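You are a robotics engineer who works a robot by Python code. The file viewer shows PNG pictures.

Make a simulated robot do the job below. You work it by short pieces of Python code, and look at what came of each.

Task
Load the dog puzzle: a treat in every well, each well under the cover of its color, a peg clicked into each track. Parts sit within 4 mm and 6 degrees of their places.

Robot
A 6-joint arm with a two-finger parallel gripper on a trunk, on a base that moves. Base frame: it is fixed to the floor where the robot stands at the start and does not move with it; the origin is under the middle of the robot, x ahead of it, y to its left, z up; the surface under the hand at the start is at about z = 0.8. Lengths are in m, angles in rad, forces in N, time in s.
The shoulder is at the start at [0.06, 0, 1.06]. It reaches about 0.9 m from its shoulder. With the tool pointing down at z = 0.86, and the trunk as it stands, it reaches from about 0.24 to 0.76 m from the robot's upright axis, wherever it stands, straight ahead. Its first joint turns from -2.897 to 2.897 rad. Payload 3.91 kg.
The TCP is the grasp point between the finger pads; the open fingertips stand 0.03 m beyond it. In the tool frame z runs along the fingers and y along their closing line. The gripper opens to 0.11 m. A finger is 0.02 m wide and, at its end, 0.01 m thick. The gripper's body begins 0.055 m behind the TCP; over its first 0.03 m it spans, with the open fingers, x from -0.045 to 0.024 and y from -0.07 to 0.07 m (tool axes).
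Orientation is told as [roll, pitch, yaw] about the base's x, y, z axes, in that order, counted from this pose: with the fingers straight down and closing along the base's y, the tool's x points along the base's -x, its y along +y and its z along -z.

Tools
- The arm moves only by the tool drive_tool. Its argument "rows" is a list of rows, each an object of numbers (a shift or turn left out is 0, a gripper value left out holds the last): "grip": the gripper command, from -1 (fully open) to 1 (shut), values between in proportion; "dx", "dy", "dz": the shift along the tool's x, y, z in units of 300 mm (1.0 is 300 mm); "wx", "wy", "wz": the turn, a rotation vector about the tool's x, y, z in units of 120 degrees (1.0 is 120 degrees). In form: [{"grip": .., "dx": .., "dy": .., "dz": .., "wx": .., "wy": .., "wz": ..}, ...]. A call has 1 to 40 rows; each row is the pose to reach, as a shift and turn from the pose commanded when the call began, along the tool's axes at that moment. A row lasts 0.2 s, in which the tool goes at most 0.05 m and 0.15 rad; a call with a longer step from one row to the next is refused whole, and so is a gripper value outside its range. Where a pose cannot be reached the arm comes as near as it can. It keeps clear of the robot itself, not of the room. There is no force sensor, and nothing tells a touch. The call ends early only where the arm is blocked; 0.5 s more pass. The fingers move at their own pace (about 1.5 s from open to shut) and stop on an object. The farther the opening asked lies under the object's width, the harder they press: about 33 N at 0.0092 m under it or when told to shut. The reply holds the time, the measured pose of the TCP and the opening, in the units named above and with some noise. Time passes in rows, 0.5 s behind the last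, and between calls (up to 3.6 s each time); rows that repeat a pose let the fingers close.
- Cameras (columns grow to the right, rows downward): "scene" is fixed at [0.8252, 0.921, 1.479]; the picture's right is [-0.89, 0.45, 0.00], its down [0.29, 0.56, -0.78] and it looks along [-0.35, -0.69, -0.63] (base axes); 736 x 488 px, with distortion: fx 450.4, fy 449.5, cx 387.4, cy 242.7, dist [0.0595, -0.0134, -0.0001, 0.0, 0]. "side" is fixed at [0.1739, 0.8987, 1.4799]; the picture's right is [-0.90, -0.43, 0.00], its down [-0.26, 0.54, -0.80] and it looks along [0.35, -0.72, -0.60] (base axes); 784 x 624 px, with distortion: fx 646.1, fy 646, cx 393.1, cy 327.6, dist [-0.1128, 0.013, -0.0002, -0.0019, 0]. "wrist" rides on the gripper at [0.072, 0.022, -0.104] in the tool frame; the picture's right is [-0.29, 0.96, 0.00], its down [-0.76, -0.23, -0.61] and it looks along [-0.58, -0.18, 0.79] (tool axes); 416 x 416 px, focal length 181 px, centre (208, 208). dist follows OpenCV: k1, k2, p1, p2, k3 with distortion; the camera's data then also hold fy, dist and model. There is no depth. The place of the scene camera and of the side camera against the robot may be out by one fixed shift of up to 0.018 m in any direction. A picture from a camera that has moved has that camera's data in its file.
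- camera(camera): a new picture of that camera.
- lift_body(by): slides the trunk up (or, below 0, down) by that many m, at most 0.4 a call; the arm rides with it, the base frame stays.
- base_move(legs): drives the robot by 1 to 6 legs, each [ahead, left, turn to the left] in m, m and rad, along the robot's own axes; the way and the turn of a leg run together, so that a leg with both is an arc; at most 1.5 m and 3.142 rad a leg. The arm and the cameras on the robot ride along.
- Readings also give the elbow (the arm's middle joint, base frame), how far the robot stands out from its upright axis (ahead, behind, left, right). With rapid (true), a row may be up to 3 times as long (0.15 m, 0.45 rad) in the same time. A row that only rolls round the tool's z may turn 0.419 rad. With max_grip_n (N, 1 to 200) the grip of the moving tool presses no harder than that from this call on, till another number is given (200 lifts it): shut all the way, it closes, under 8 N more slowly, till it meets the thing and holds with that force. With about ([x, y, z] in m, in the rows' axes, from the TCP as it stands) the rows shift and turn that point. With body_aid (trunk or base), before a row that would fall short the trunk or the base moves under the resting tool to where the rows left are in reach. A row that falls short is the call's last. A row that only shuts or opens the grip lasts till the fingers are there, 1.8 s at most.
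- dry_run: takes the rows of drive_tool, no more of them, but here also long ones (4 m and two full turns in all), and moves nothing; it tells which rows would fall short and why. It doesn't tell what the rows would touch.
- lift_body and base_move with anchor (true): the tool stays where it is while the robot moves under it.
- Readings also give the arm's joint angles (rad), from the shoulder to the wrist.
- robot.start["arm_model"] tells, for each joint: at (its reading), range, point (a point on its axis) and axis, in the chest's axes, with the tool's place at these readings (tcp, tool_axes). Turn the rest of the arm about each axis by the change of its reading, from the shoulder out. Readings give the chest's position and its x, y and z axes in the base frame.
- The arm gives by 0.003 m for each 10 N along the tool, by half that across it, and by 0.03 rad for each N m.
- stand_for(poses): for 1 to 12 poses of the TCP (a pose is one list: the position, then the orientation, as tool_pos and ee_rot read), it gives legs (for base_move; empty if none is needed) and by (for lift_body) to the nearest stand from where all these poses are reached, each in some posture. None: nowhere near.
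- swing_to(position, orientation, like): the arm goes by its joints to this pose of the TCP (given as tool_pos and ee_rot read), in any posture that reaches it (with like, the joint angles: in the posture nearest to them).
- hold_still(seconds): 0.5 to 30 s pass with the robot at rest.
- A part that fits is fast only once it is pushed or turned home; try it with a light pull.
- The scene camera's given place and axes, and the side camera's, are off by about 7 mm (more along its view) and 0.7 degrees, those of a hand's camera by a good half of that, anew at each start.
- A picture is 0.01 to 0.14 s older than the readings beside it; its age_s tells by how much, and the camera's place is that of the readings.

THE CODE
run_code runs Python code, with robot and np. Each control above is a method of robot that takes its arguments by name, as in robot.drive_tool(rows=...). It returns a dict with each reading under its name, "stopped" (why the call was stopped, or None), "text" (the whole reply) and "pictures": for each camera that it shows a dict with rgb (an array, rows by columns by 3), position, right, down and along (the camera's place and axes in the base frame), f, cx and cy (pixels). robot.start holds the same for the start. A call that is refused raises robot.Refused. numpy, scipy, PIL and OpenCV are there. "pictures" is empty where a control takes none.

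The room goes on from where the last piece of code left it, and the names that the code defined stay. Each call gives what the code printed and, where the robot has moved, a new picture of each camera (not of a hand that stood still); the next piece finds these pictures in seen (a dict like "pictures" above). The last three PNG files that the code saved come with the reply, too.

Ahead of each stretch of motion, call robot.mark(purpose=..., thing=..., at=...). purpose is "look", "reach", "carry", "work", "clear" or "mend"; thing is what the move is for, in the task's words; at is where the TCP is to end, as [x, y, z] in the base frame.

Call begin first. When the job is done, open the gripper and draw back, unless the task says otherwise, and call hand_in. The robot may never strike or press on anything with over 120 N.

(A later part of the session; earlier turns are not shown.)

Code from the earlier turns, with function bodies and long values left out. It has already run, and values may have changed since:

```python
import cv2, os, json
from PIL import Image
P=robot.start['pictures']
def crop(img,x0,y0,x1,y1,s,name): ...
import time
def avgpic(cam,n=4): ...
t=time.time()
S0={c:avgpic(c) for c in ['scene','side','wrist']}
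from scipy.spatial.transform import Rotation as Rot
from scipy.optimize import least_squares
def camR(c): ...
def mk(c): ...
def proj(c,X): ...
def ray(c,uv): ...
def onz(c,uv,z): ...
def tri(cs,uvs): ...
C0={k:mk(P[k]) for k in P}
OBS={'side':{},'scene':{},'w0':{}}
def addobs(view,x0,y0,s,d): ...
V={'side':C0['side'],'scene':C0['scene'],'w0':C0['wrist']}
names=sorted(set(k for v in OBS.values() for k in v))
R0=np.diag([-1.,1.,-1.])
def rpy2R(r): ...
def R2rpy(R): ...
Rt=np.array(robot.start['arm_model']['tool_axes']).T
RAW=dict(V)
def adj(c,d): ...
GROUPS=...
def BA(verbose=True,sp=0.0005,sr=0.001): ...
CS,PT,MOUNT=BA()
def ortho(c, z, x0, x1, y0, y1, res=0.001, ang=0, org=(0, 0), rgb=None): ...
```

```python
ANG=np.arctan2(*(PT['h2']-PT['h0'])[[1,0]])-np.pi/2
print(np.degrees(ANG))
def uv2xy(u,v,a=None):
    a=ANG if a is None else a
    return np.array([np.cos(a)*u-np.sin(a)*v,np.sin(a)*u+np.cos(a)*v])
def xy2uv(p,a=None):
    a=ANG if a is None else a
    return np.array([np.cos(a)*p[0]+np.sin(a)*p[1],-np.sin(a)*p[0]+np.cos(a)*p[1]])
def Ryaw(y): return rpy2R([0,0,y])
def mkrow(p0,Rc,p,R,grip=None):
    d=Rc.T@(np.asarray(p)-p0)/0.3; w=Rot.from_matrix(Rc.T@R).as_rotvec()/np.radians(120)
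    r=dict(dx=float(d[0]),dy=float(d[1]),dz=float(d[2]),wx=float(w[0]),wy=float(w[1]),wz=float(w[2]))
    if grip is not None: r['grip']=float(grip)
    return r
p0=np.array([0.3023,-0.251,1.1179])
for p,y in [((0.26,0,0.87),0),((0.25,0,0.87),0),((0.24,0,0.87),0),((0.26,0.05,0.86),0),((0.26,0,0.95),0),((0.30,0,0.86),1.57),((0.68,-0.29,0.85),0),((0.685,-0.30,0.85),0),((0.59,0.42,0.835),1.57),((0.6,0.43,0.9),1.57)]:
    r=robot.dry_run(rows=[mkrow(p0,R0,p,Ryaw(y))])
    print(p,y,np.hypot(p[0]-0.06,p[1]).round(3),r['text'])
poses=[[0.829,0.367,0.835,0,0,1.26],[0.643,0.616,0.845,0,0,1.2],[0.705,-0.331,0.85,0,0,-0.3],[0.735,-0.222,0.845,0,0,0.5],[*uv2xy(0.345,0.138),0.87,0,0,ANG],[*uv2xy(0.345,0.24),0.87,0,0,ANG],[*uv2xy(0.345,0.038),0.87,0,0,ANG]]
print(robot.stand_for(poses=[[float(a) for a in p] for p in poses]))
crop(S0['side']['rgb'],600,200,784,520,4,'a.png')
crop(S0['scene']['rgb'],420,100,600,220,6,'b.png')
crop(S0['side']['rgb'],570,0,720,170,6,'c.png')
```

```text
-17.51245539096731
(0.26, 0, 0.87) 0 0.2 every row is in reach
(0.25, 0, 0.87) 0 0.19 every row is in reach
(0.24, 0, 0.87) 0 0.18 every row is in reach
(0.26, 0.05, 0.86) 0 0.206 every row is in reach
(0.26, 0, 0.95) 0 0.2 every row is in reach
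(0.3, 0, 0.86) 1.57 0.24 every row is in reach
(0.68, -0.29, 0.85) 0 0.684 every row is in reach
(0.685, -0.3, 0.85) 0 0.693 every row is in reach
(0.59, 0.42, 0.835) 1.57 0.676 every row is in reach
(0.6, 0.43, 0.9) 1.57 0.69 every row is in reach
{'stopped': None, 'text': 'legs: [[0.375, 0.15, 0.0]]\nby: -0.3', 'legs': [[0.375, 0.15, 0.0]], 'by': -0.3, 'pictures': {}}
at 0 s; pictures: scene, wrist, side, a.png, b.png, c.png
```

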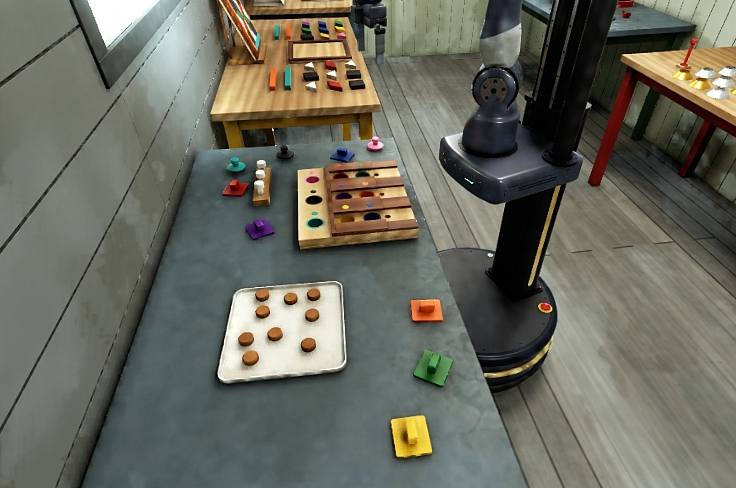

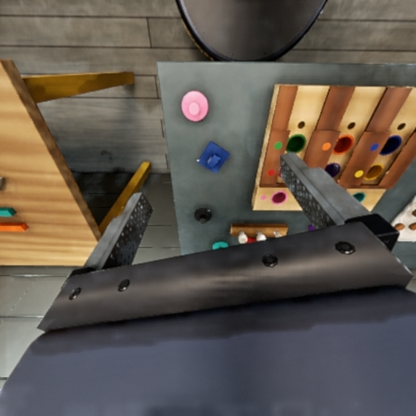

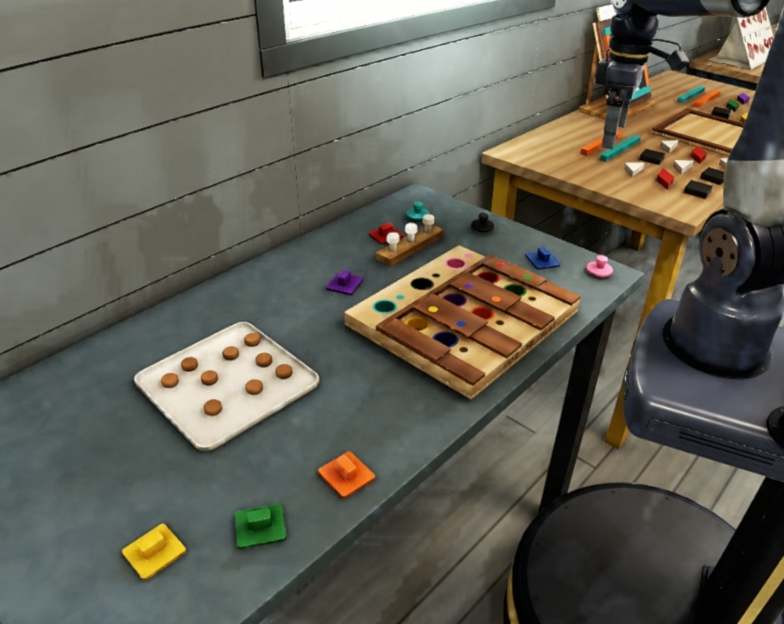

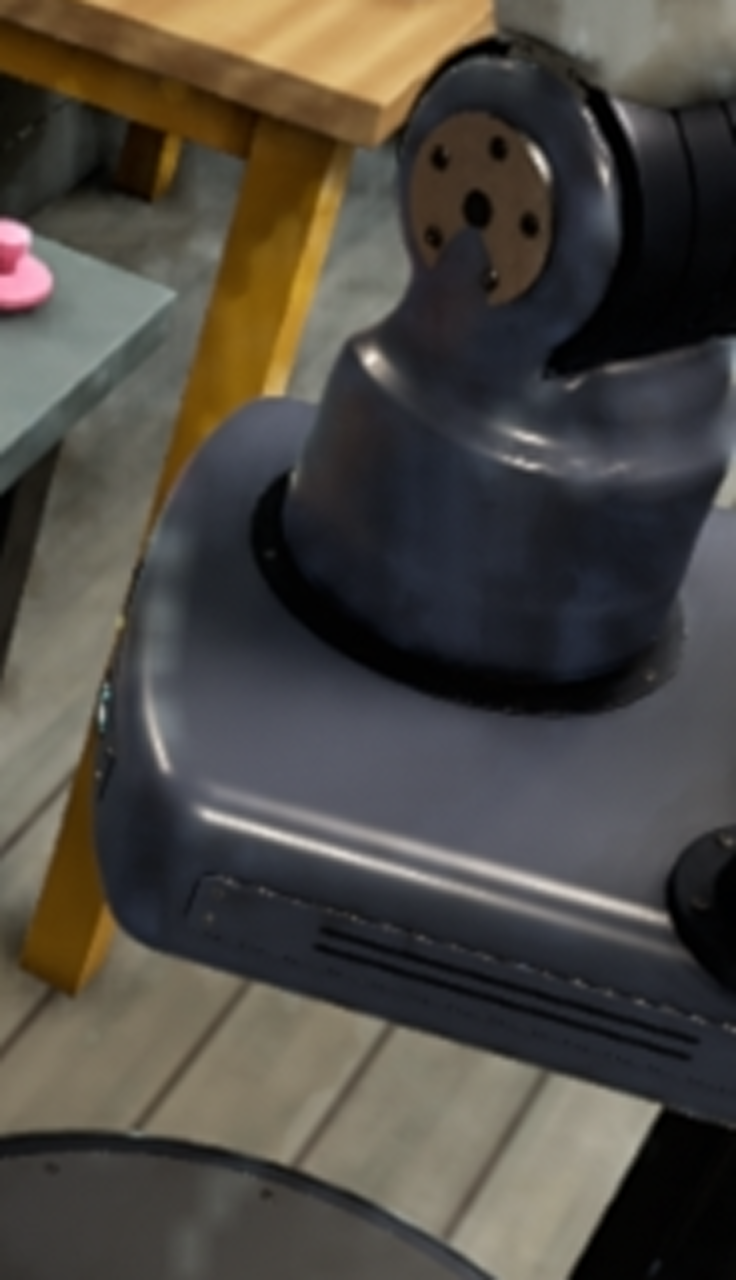

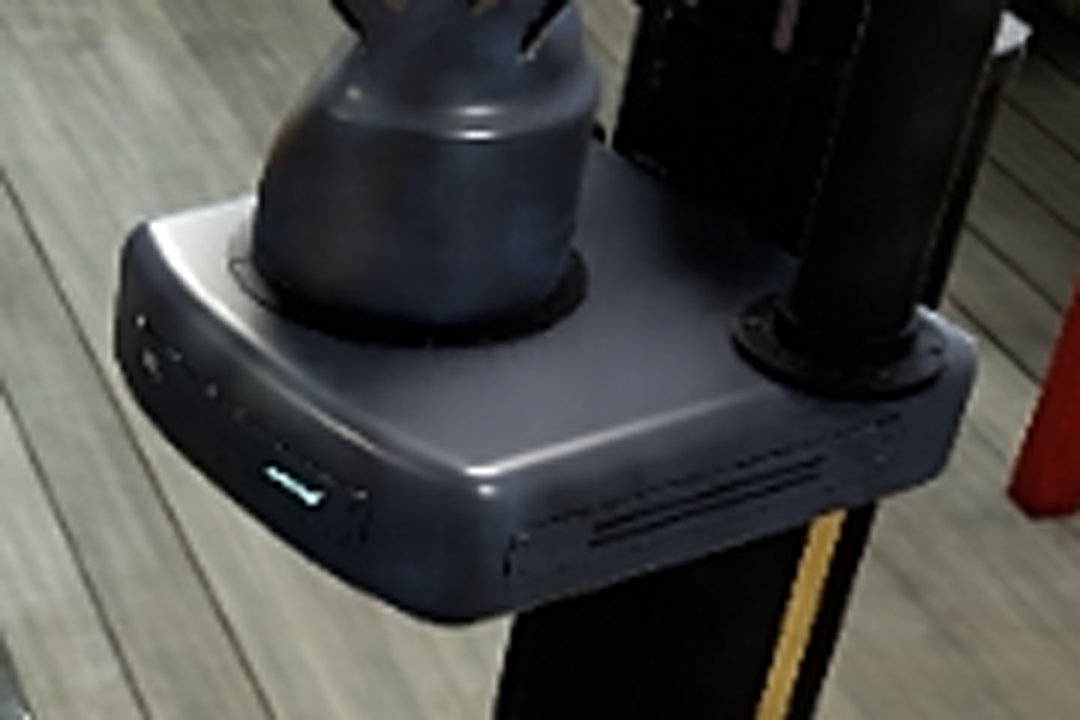

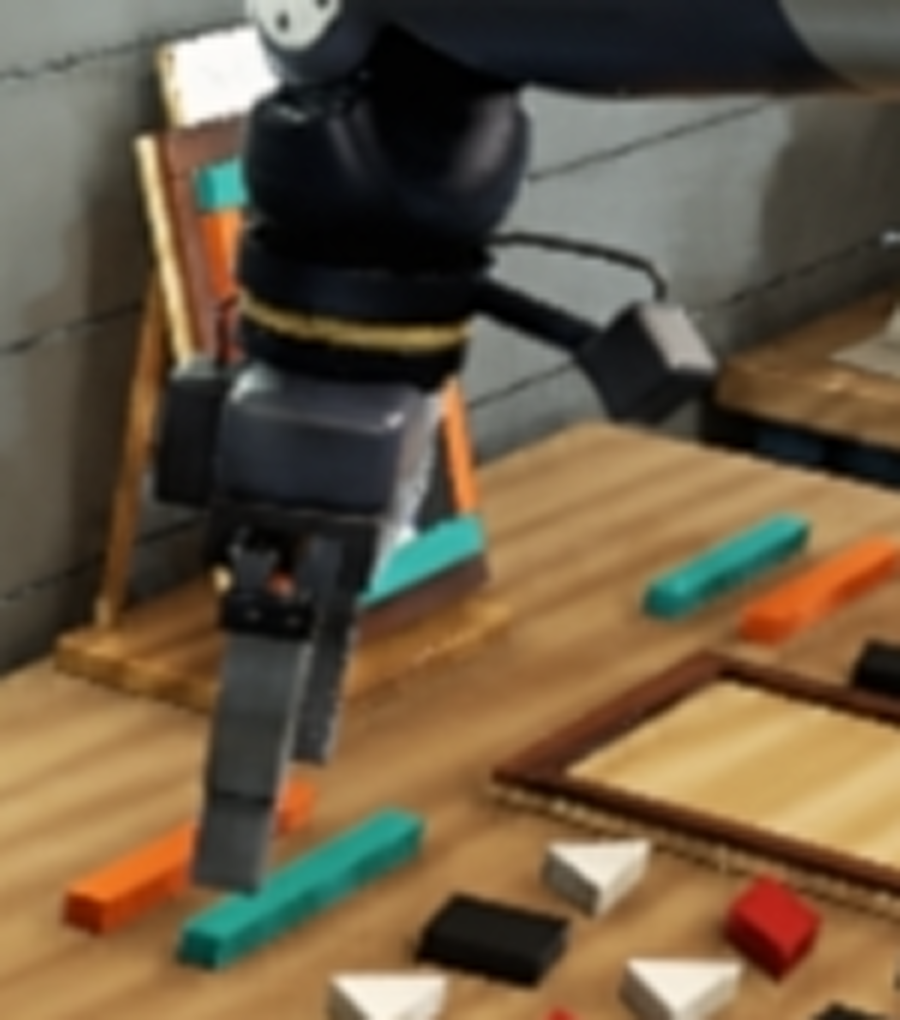

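```python
e=[onz(CS['side'],uv,0.80) for uv in [(643,273),(500,405),(245,622)]]+[onz(CS['scene'],uv,0.80) for uv in [(394,139),(460,310),(527,486)]]
print([xy2uv(p).round(3) for p in e])
tgt=uv2xy(0.075,0.205); th=ANG
a=Rot.from_euler('z',-th/2).apply([*tgt,0])[:2]/np.sinc(th/2/np.pi)
print(tgt,a)
end=np.r_[tgt,0]+Rot.from_euler('z',th).apply(p0)
robot.mark(purpose='reach',thing='treats and puzzle: stand where all parts are in reach',at=[float(x) for x in end])
r=robot.base_move(legs=[[float(a[0]),float(a[1]),float(th)]])
print(r['text'])
print({k:{a:b for a,b in v.items() if a!='rgb'} for k,v in r['pictures'].items()}.get('wrist'))
```

```text
[array([ 0.281, -0.241]), array([0.273, 0.277]), array([0.274, 0.76 ]), array([ 0.28, -0.23]), array([0.276, 0.539]), array([0.277, 0.876])]
[0.1332 0.1729] [0.1057 0.1919]
clock: 1.7
tool_pos: [0.3455, -0.1557, 1.1177]
ee_rot: [0.002, 0.0, -0.304]
width: 0.11
joint angles: [0.803, 0.155, 0.0, 1.632, 0.0, 1.354, -0.803]
elbow: [0.2025, 0.1338, 1.4233]
trunk travel left (down, up): [-0.5, 0.09]
robot x, y, heading: [0.1302, 0.1786, -0.301]
stands out: [0.356, 0.296, 0.296, 0.321]
chest position: [0.1324, 0.1724, 1.0599]
chest axes: [[0.954, -0.2997, 0.0002], [0.2997, 0.954, 0.0005], [-0.0003, -0.0004, 1.0]]
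None
at 2 s; pictures: scene, wrist, side
```

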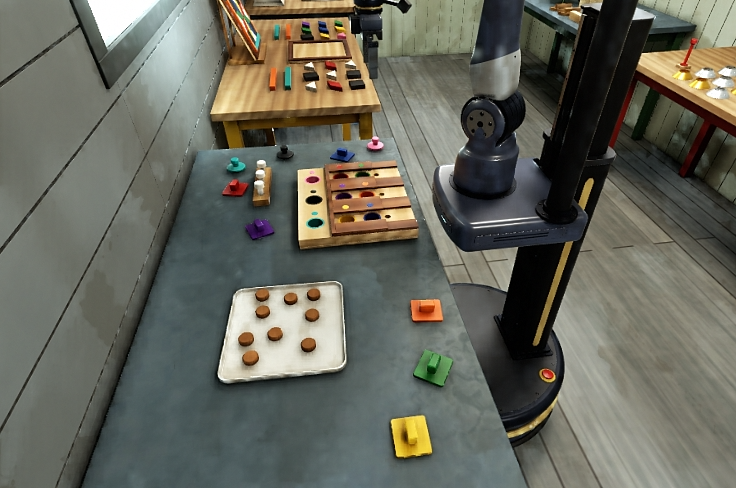

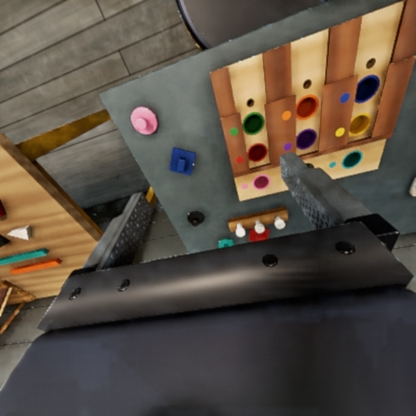

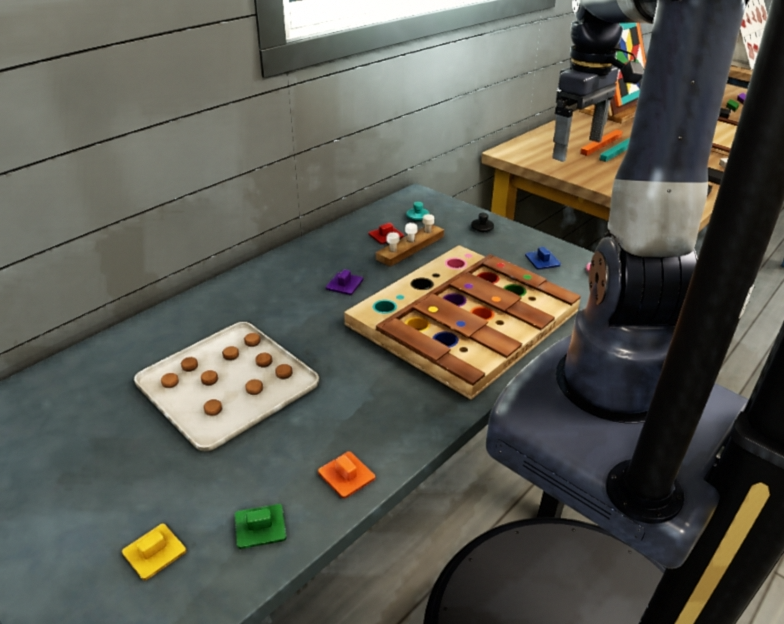

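```python
from scipy import ndimage as ndi
def samp(c,X):
    uv=proj(c,X)-0.5
    img=c['rgb'].astype(np.float32)
    return np.stack([ndi.map_coordinates(img[...,k],[uv[...,1],uv[...,0]],order=1,mode='nearest') for k in range(3)],-1)
def circfit(c,X,r,win=0.003,it=3,fixr=False,angs=None):
    X=np.array(X,float); th=np.linspace(0,2*np.pi,48,endpoint=False) if angs is None else angs
    d=np.stack([np.cos(th),np.sin(th),0*th],-1)
    for k in range(it):
        rr=r+np.linspace(-win,win,41)
        I=samp(c,X+d[:,None,:]*rr[None,:,None])
        g=np.linalg.norm(np.gradient(ndi.gaussian_filter1d(I,2,axis=1,mode='nearest'),axis=1),axis=-1)
        w=np.clip(g-0.5*g.max(1,keepdims=True),0,None)+1e-9
        re=(w*rr).sum(1)/w.sum(1)
        Q=X[:2]+d[:,:2]*re[:,None]
        f=lambda p:np.linalg.norm(Q-p[:2],axis=1)-(r if fixr else p[2])
        s=least_squares(f,np.r_[X[:2],r],loss='cauchy',f_scale=0.0003)
        X[:2]=s.x[:2]; r=r if fixr else s.x[2]
    return X,r,np.median(np.abs(f(s.x)))
def wcam(pic): return adj(mk(pic),MOUNT)
def wavg(n=3):
    return avgpic('wrist',n)
def show(c,name,s=3,pts=None,box=None,lines=None,labels=True):
    img=c['rgb']; x0,y0,x1,y1=box or (0,0,img.shape[1],img.shape[0])
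    o=cv2.resize(img[y0:y1,x0:x1],None,fx=s,fy=s,interpolation=cv2.INTER_CUBIC).copy()
    for L in (lines or []):
        q=((proj(c,np.array(L))-[x0,y0])*s-0.5)
        cv2.polylines(o,[(q*16).astype(np.int32)],False,(0,255,0),1,cv2.LINE_AA,4)
    for n,X in (pts or {}).items():
        if ((np.asarray(X)-c['p'])@c['R'][:,2])<0.01: continue
        q=((proj(c,X)-[x0,y0])*s-0.5).round().astype(int)
        if abs(q).max()>5000: continue
        cv2.drawMarker(o,(int(q[0]),int(q[1])),(0,255,255),cv2.MARKER_CROSS,8,1)
        if labels: cv2.putText(o,n,(int(q[0])+5,int(q[1])-5),0,0.4,(255,255,255),1)
    if name: Image.fromarray(o).save(name)
    return o
W1=wavg()
for a in W1['all']: print(a['position'],a['along'],a['right'])
print(seen['wrist']['position'])
RAW['w1']=mk(W1); RAW['w0']=mk(S0['wrist']); RAW['side']=mk(S0['side']); RAW['scene']=mk(S0['scene'])
show(wcam(W1),'a.png',3,PT,(80,0,416,260))
```

```text
[ 0.2823 -0.1139  1.2211] [ 0.5025 -0.3418 -0.7942] [ 0.5624  0.8268 -0.    ]
[ 0.2823 -0.1139  1.2211] [ 0.5025 -0.3418 -0.7942] [ 0.5624  0.8268 -0.    ]
[ 0.2823 -0.1139  1.2211] [ 0.5025 -0.3418 -0.7942] [ 0.5624  0.8268 -0.    ]
[ 0.2823 -0.1139  1.2211]
at 2 s; pictures: a.png
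```

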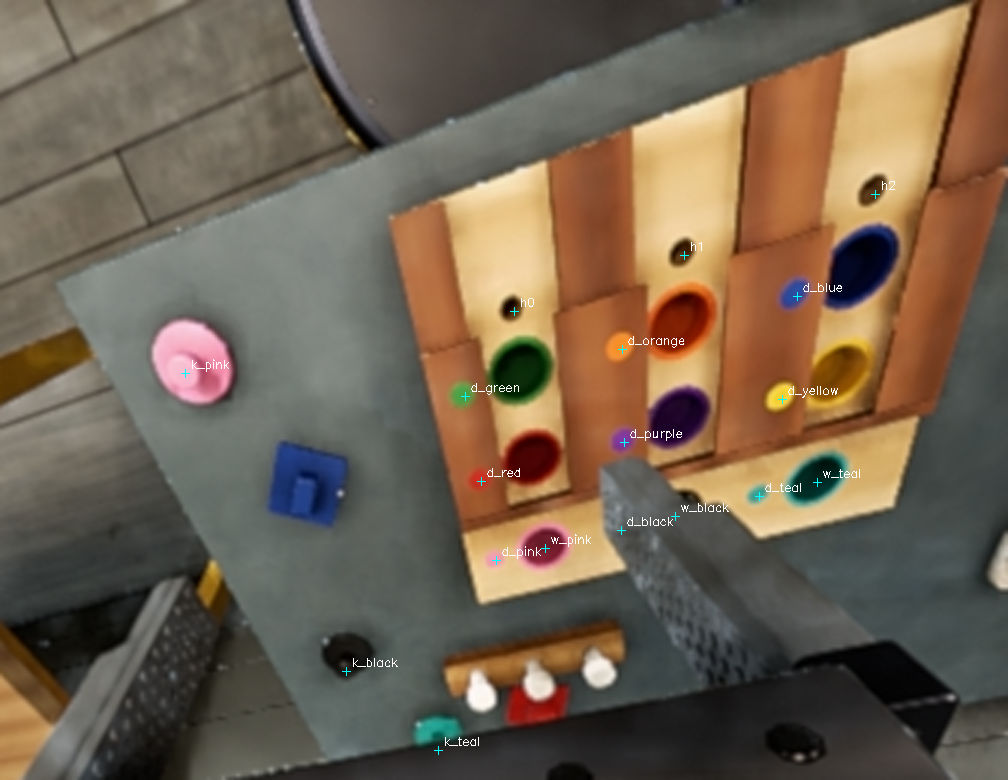

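```python
AM=robot.start['arm_model']
def FK(r):
    q=np.array(r['joint angles']); p=np.array(AM['tcp']); R=np.array(AM['tool_axes']).T
    for i in range(6,-1,-1):
        ax=np.array(AM['axis'][i]); 
        if np.linalg.norm(ax)<0.5: continue
        M=Rot.from_rotvec(ax/np.linalg.norm(ax)*(q[i]-AM['at'][i])).as_matrix(); o=np.array(AM['point'][i])
        p=o+M@(p-o); R=M@R
    A=np.array(r['chest axes']).T
    return np.array(r['chest position'])+A@p, A@R
CMD=dict(p=np.array([0.345,-0.1564,1.1178]),R=Ryaw(-0.304),w=0.11)
LOG=[]
def w2g(w): return float(np.clip(1-w/0.055,-1,1))
def plan(wps,vmax=0.22,acc=0.45,wmax=0.68):
    """wps: dicts with p, and optional yaw/R, w (opening reached at this point), b (corner radius), v (speed on the leg into it)"""
    Pp=[CMD['p']]+[np.array(w['p'],float) for w in wps]
    L=[max(np.linalg.norm(Pp[i+1]-Pp[i]),1e-6) for i in range(len(wps))]
    cum=np.r_[0,np.cumsum(L)]
    s=np.linspace(0,cum[-1],800)
    X=np.stack([np.interp(s,cum,[p[k] for p in Pp]) for k in range(3)],-1)
    for i in range(1,len(Pp)-1):
        b=wps[i-1].get('b',0.02); b1,b2=(b if isinstance(b,tuple) else (b,b))
        b1=min(b1,L[i-1]*(1.0 if i==1 else 0.75)); b2=min(b2,L[i]*(1.0 if i==len(Pp)-2 else 0.5))
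        if min(b1,b2)<=0: continue
        A=Pp[i]+(Pp[i-1]-Pp[i])*b1/L[i-1]; B=Pp[i]+(Pp[i+1]-Pp[i])*b2/L[i]
        m=(s>cum[i]-b1)&(s<cum[i]+b2); t=((s[m]-cum[i]+b1)/(b1+b2))[:,None]
        Q=(1-t)**2*A+2*t*(1-t)*Pp[i]+t*t*B
        X[m]+=Q-np.stack([np.interp(s[m],cum,[p[k] for p in Pp]) for k in range(3)],-1)
    # orientation keys
    ks=[0]; kr=[R2rpy(CMD['R'])]
    for i,w in enumerate(wps):
        if 'yaw' in w or 'rpy' in w:
            ks.append(cum[i+1]); kr.append(np.array(w['rpy'] if 'rpy' in w else [0,0,w['yaw']],float))
    E=np.stack([np.interp(s,ks,[r[k] for r in kr]) for k in range(3)],-1)
    ks=[0]; kw=[CMD['w']]
    for i,w in enumerate(wps):
        if 'w' in w: ks.append(cum[i+1]); kw.append(w['w'])
    Wd=np.interp(s,ks,kw)
    ds=np.linalg.norm(np.diff(X,axis=0),axis=1); de=np.linalg.norm(np.diff(E,axis=0),axis=1)
    seg=np.clip(np.searchsorted(cum,(s[1:]+s[:-1])/2)-1,0,len(wps)-1)
    vl=np.array([w.get('v',vmax) for w in wps])[seg]
    dm=np.maximum(np.maximum(ds,de*vmax/wmax),1e-9)   # common measure
    vlim=np.minimum(vmax,vl*dm/np.maximum(ds,1e-9))
    v=np.r_[0,np.minimum(vlim[1:],vlim[:-1]),0]
    for i in range(1,len(v)): v[i]=min(v[i],np.sqrt(v[i-1]**2+2*acc*dm[i-1]))
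    for i in range(len(v)-2,-1,-1): v[i]=min(v[i],np.sqrt(v[i+1]**2+2*acc*dm[i]))
    T=np.r_[0,np.cumsum(dm/((v[1:]+v[:-1])/2))]
    N=max(1,int(np.ceil(T[-1]/0.2))); ts=np.arange(1,N+1)*T[-1]/N
    return [(np.array([np.interp(t,T,X[:,k]) for k in range(3)]),rpy2R([np.interp(t,T,E[:,k]) for k in range(3)]),float(np.interp(t,T,Wd))) for t in ts]
def run(poses,dry=False,quiet=False,**kw):
    rows=[mkrow(CMD['p'],CMD['R'],p,R,w2g(w)) for p,R,w in poses]
    if dry: return robot.dry_run(rows=rows)['text']
    r=robot.drive_tool(rows=rows,**kw)
    CMD['p'],CMD['R'],CMD['w']=poses[-1][0].copy(),poses[-1][1].copy(),poses[-1][2]
    fp,fR=FK(r)
    LOG.append(dict(cmd=dict(CMD),r={k:v for k,v in r.items() if k!='pictures'}))
    if not quiet or r['stopped']:
        print('t',r['clock'],'n',len(rows),'cmd',CMD['p'],'err mm',((np.array(r['tool_pos'])-CMD['p'])*1e3).round(1),'fk',((fp-CMD['p'])*1e3).round(1),'rot mrad',(Rot.from_matrix(rpy2R(r['ee_rot'])@CMD['R'].T).as_rotvec()*1e3).round(0),'w',r['width'],'chest z',r['chest position'][2],'stopped',r['stopped'])
    if r['stopped']: print(r['text']); raise RuntimeError('stopped')
    return r
def mark(pu,thing,at): robot.mark(purpose=pu,thing=thing,at=[round(float(x),4) for x in at])
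YT=ANG+np.pi/2
ps=plan([dict(p=(0.43,-0.03,0.99),yaw=0.3,w=0.075)])
print(len(ps),run(ps,dry=True))
mark('reach','treat',ps[-1][0])
r=run(ps)
print(r['text']); print(r['pictures'].keys())
```

```text
7 every row is in reach
t 4.0 n 7 cmd [ 0.43 -0.03  0.99] err mm [ 1.5  1.7 -1. ] fk [ 2.5  2.1 -0.1] rot mrad [-2. -4.  1.] w 0.0751 chest z 1.0598 stopped None
clock: 4.0
tool_pos: [0.4315, -0.0283, 0.989]
ee_rot: [-0.003, -0.003, 0.301]
width: 0.0751
joint angles: [0.351, 0.229, 0.0, 1.988, -0.002, 0.92, -0.955]
elbow: [0.233, 0.1221, 1.4218]
joints allow a turn about the tool's z of: [3.84, -1.92]
trunk travel left (down, up): [-0.5, 0.09]
robot x, y, heading: [0.1302, 0.1786, -0.301]
stands out: [0.4, 0.296, 0.296, 0.296]
chest position: [0.1341, 0.1758, 1.0598]
chest axes: [[0.9542, -0.2992, -0.0003], [0.2992, 0.9542, -0.0002], [0.0003, 0.0002, 1.0]]
dict_keys([])
at 4 s; pictures: scene, wrist, side
```

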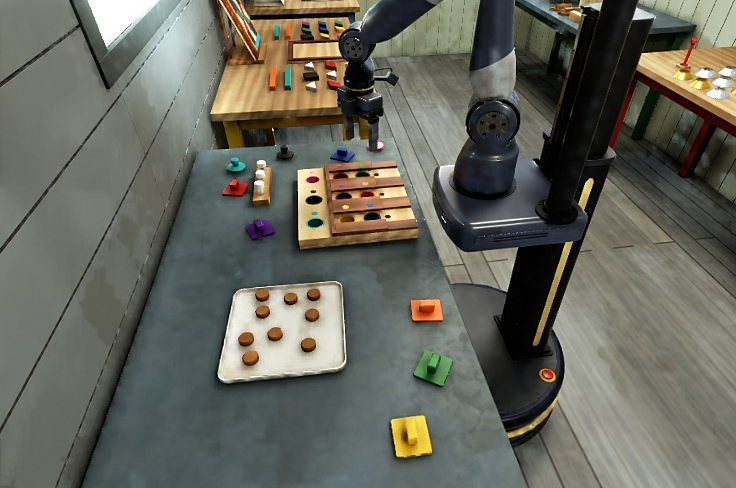

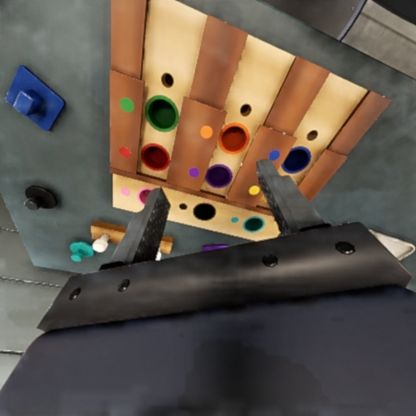

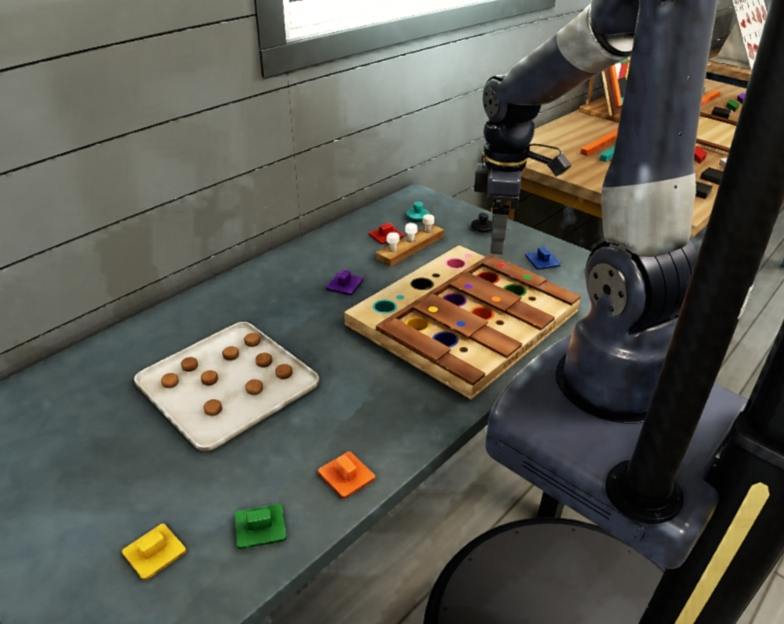

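```python
VC={}
def grab(name,n=3):
    p=avgpic('wrist',n); RAW[name]=mk(p); VC[name]=dict(CMD); 
    c=RAW[name]; print(name,'cam in cmd tool frame',CMD['R'].T@(c['p']-CMD['p']),'rot',Rot.from_matrix((CMD['R'].T@c['R'])@MR0.T).as_rotvec())
    return wcam(p)
MR0=Rt.T@C0['wrist']['R']
c=grab('w2'); print(seen['wrist']['position'],RAW['w2']['p'])
CS['w1']=adj(RAW['w1'],MOUNT); CS['w2']=c; CS['w0']['rgb']=RAW['w0']['rgb']
for v in ['side','scene']: CS[v]['rgb']=RAW[v]['rgb']
S2={k:avgpic(k,2) for k in ['side','scene']}
o=ortho(c,0.830,0.27,0.62,-0.05,0.33,0.0003,ANG); Image.fromarray(o).save('a.png')
show(c,'b.png',3,PT,(0,0,416,280))
for n in PT:
    if n[0]=='d': print(n,circfit(c,PT[n],0.0075)[1:])
    if n[0]=='h': print(n,circfit(c,PT[n],0.0075)[1:])
    if n[0]=='w': print(n,circfit(c,PT[n],0.021)[1:],circfit(c,PT[n],0.017)[1:])
```

```text
w2 cam in cmd tool frame [ 0.0708  0.0239 -0.1042] rot [ 0.0035 -0.0012  0.0008]
[ 0.3553 -0.0281  1.0942] [ 0.3553 -0.0281  1.0942]
d_black (np.float64(0.0069164730953288085), np.float64(9.943781554730153e-05))
d_blue (np.float64(0.007693206283472876), np.float64(9.542306554878154e-05))
d_green (np.float64(0.007758022320534649), np.float64(8.798067885562024e-05))
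d_orange (np.float64(0.008106761372182332), np.float64(7.989284687230473e-05))
d_pink (np.float64(0.007754047999821465), np.float64(0.00014136030443680832))
d_purple (np.float64(0.00824192144449638), np.float64(3.634399612092824e-05))
d_red (np.float64(0.007838023131031588), np.float64(8.998827957936491e-05))
d_teal (np.float64(0.006724720398145598), np.float64(0.0001385651031918303))
d_yellow (np.float64(0.008607729313000634), np.float64(0.0001487360179901545))
h0 (np.float64(0.007071811020475799), np.float64(7.895171816383424e-05))
h1 (np.float64(0.006944960758425025), np.float64(8.621413481238677e-05))
h2 (np.float64(0.006953453262514246), np.float64(7.106690391167625e-05))
w_black (np.float64(0.02095849216656923), np.float64(0.00013495242160468934)) (np.float64(0.020904940684350174), np.float64(0.00013765127626578014))
w_pink (np.float64(0.02060818363586761), np.float64(0.0008789094800949176)) (np.float64(0.01843727595442733), np.float64(0.00036802631549943433))
w_teal (np.float64(0.018473691614689813), np.float64(9.012997500847629e-05)) (np.float64(0.01793346007238182), np.float64(8.602942320082643e-05))
at 4 s; pictures: a.png, b.png
```

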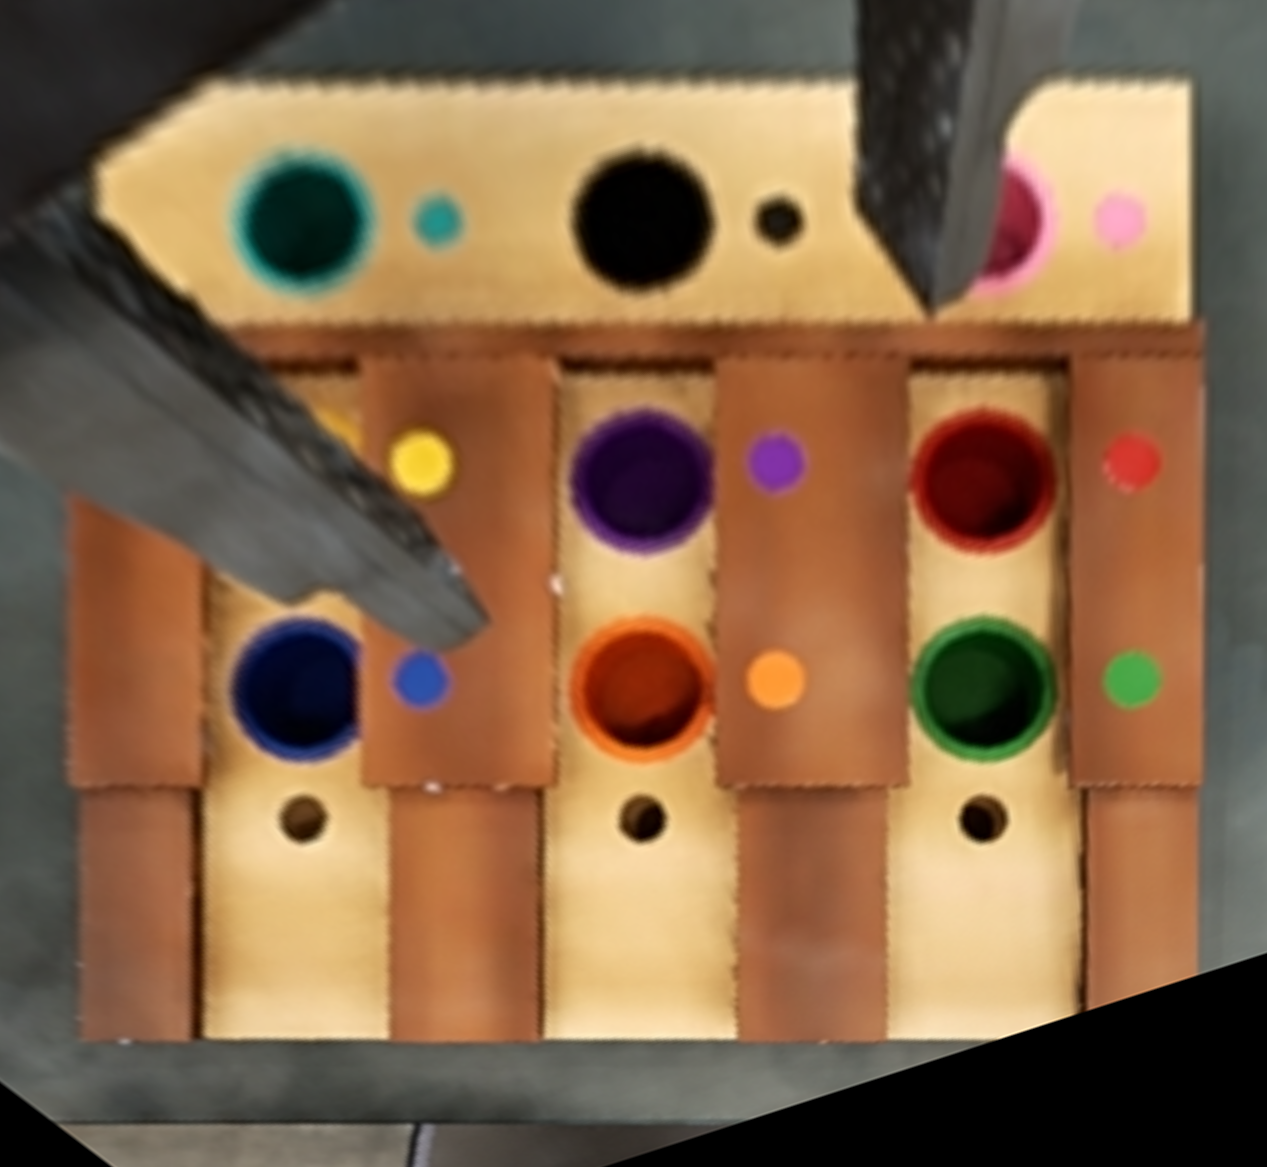

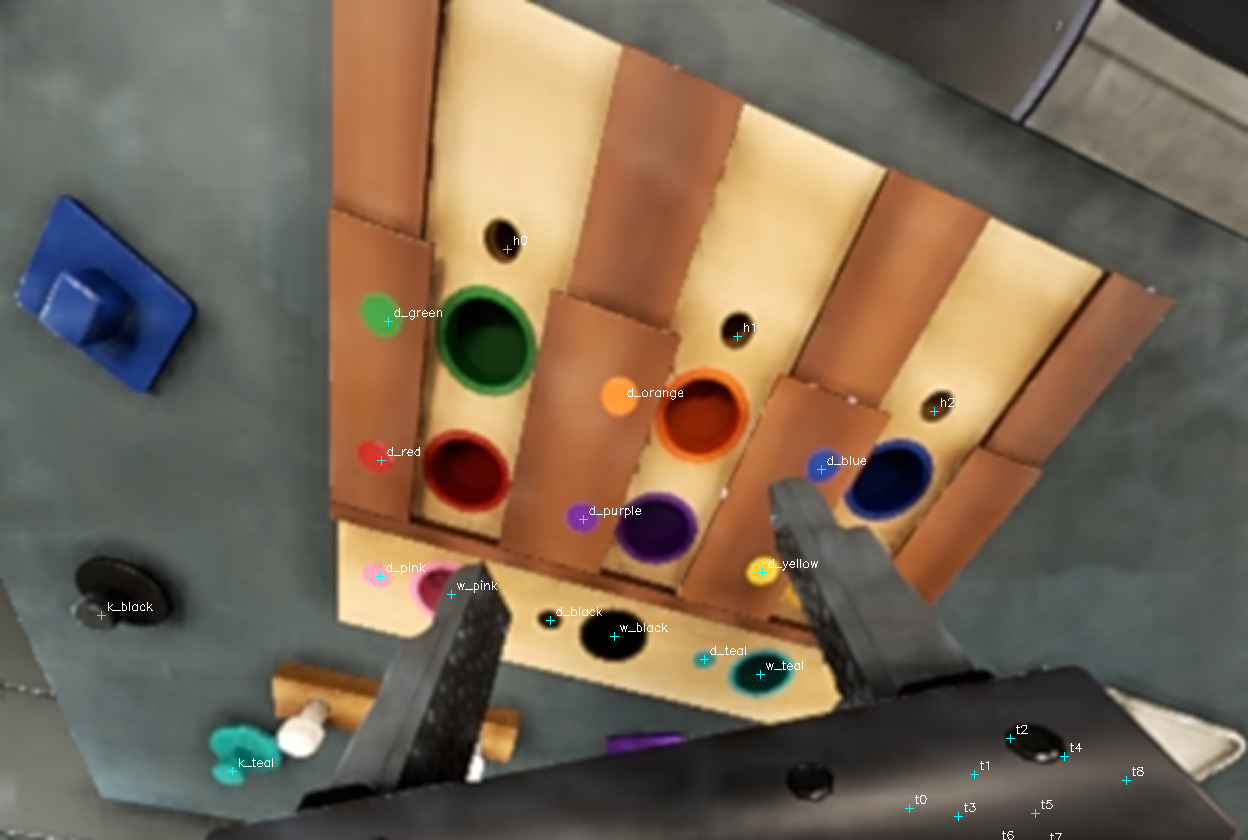

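```python
def fingerlines(p,R,w,zt=0.03,L=0.03):
    out=[]
    for sg in (1,-1):
        y0,y1=sg*w/2,sg*(w/2+0.01)
        tip=np.array([[0.01,y0,zt],[0.01,y1,zt],[-0.01,y1,zt],[-0.01,y0,zt],[0.01,y0,zt]])
        out.append(p+tip@R.T)
        for t in tip[:4]: out.append(p+np.array([t,t-[0,0,L]])@R.T)
    return out
tp=np.array([0.4315,-0.0283,0.9895]); tR=CMD['R']
FL=fingerlines(tp,tR,0.075)
cs=dict(CS['side'],rgb=S2['side']['rgb']); cc=dict(CS['scene'],rgb=S2['scene']['rgb'])
a=show(cs,None,8,None,(465,170,535,270),FL); b=show(cc,None,10,None,(330,85,400,165),FL)
Image.fromarray(np.hstack([a,b])).save('a.png')
cw=CS['w2']
a=show(cw,None,8,None,(110,150,330,260),fingerlines(RAW['w2']['p']-tR@np.array([0.072,0.022,-0.104]),tR,0.075))
b=show(cw,None,8,None,(110,150,330,260))
Image.fromarray(np.vstack([a,b])).save('b.png')
```

```text
at 4 s; pictures: a.png, b.png
```

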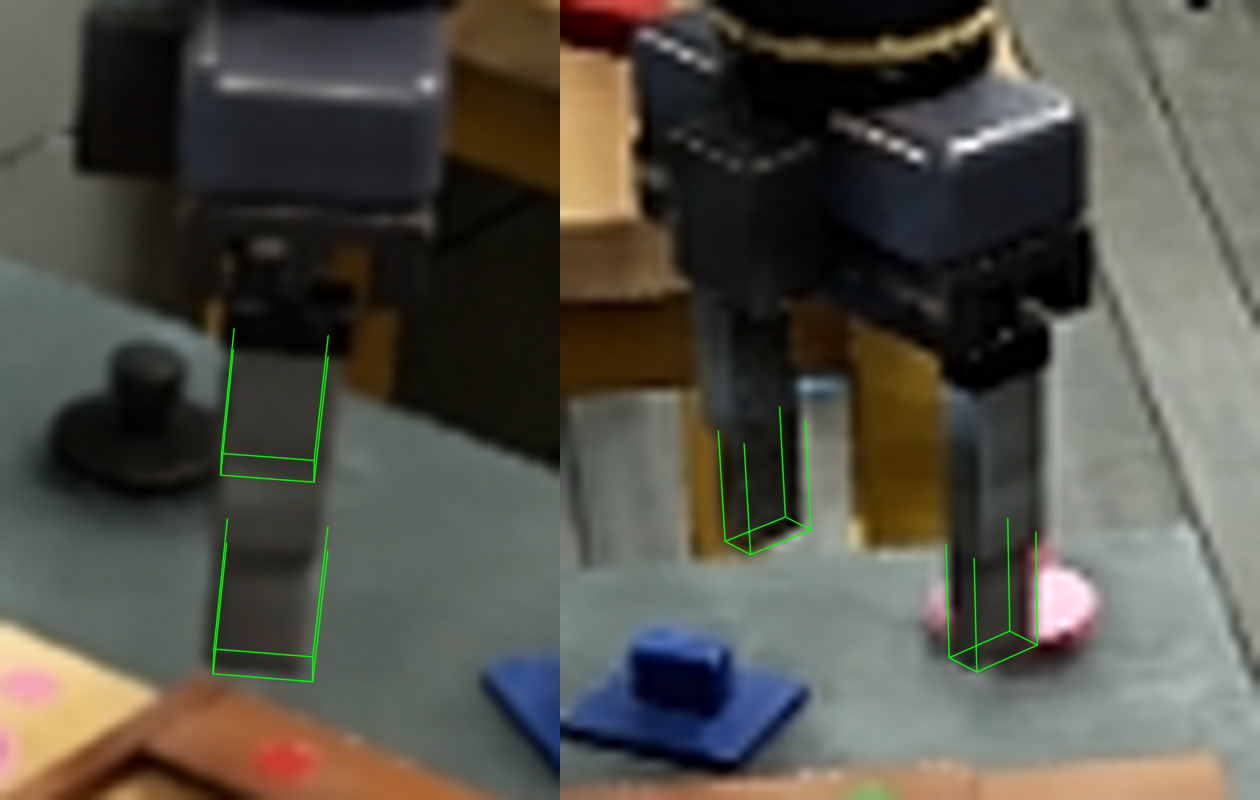

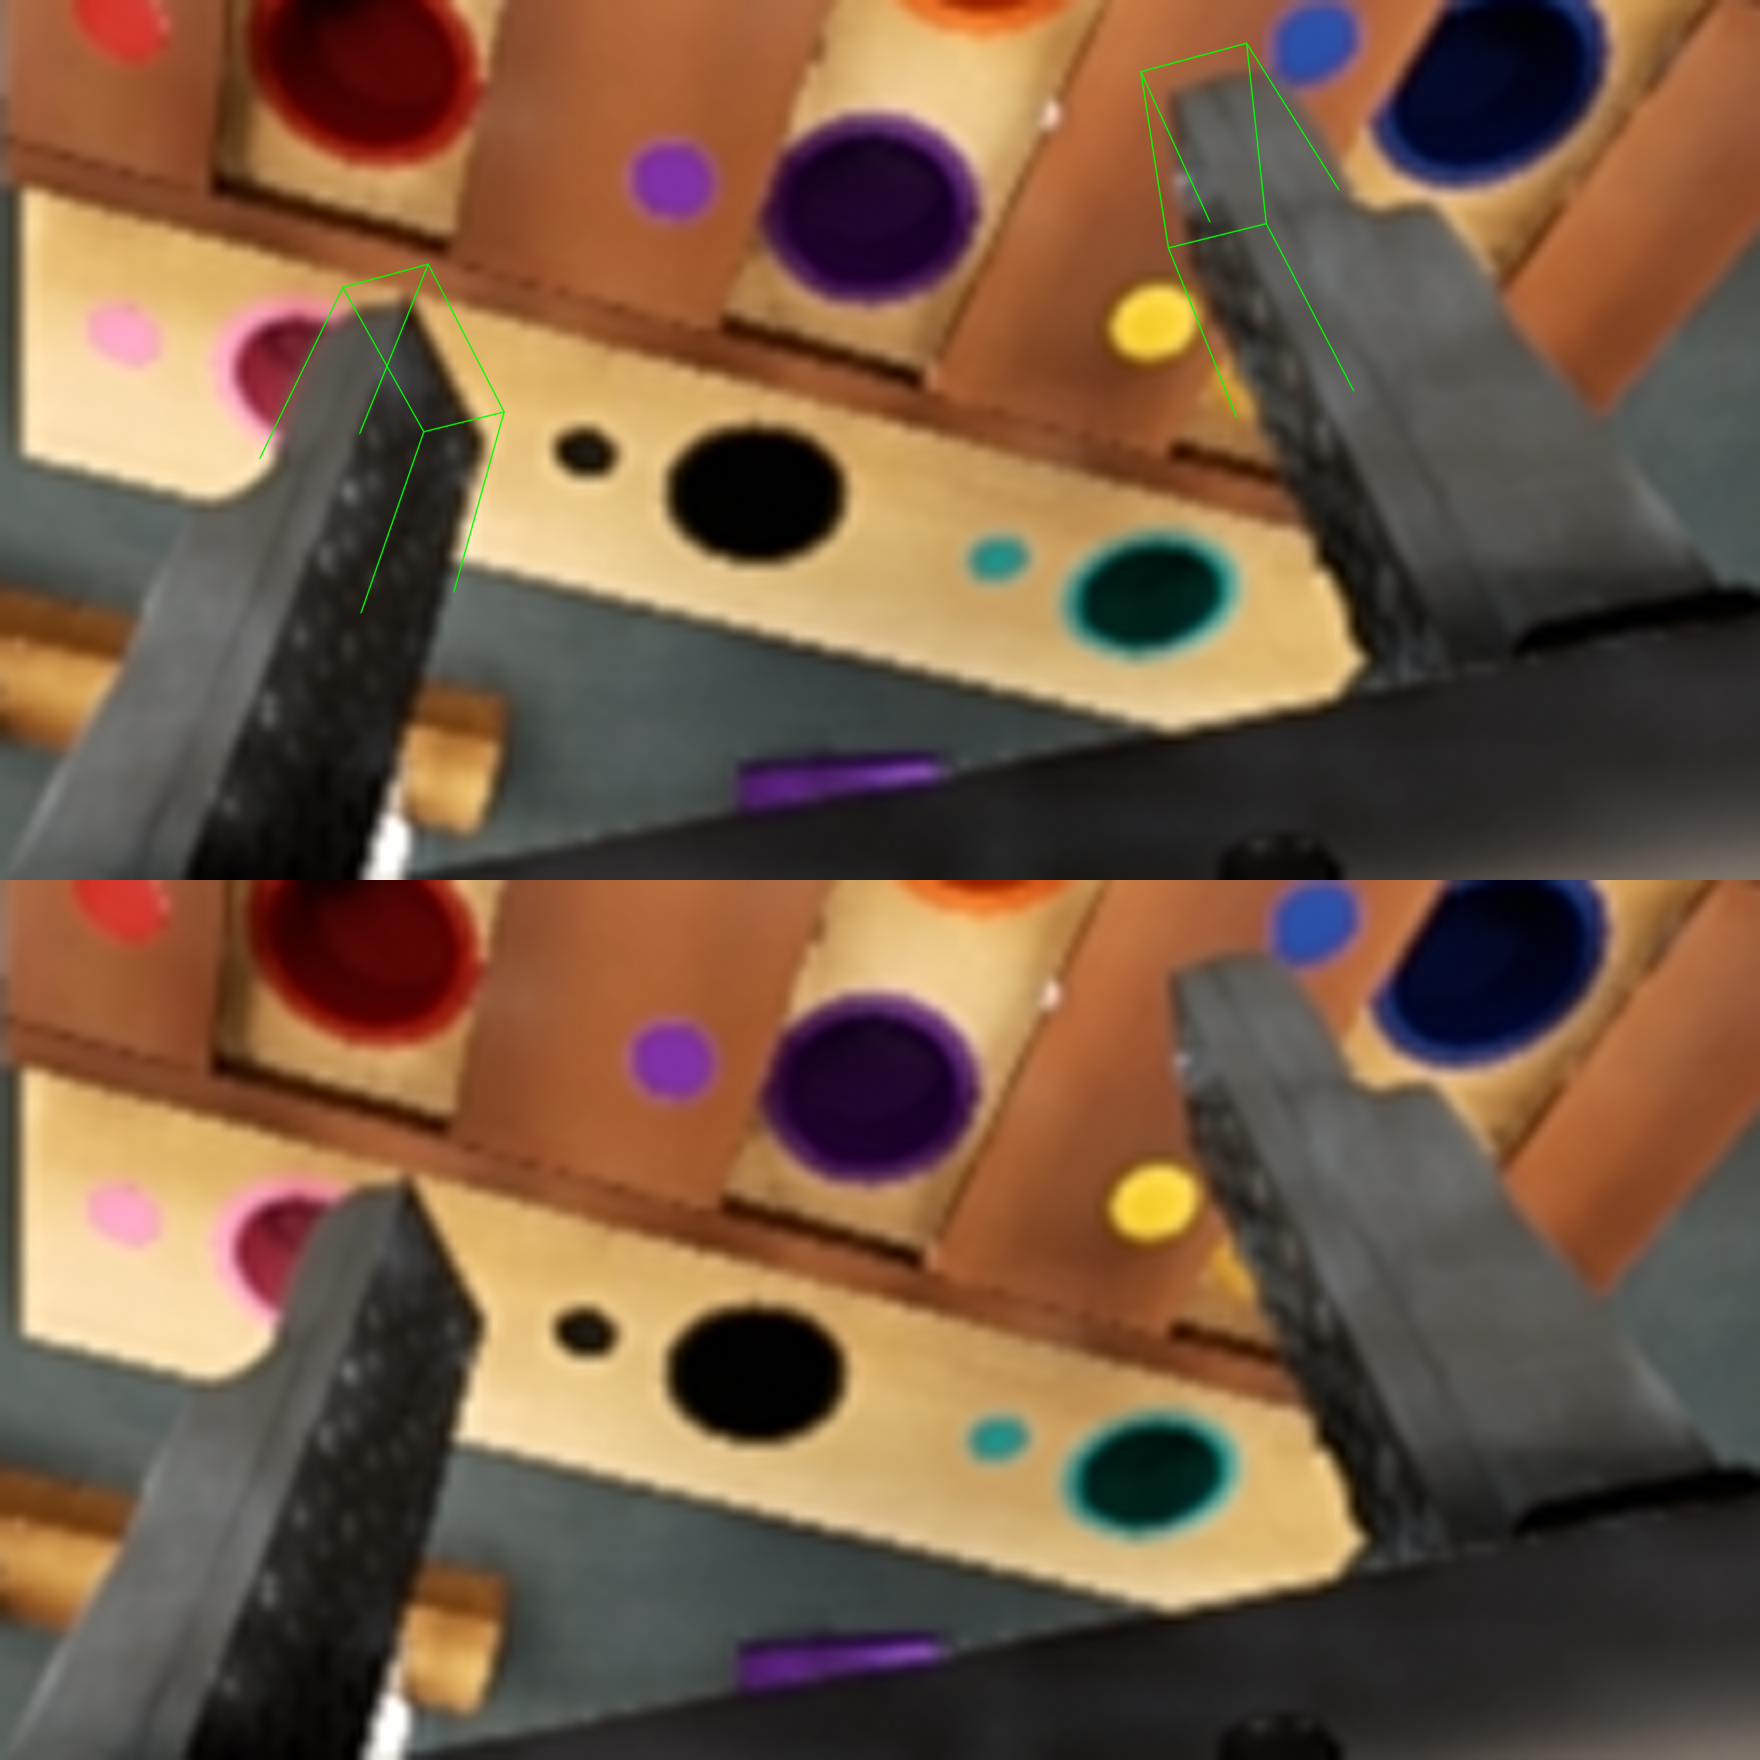

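```python
a=show(CS['w0'],None,12,None,(115,180,175,230)); b=show(CS['w0'],None,12,None,(265,140,325,190))
a1=show(CS['w1'],None,12,None,(115,180,175,230)); b1=show(CS['w1'],None,12,None,(265,140,325,190))
Image.fromarray(np.vstack([np.hstack([a,b]),np.hstack([a1,b1])])).save('a.png')
a=show(cs,None,12,None,(475,215,525,265)); b=show(cc,None,12,None,(335,110,385,160))
a1=show(CS['side'],None,12,None,(590,110,640,160)); b1=show(CS['scene'],None,12,None,(345,25,395,75))
Image.fromarray(np.vstack([np.hstack([a,b]),np.hstack([a1,b1])])).save('b.png')
```

```text
at 4 s; pictures: a.png, b.png
```

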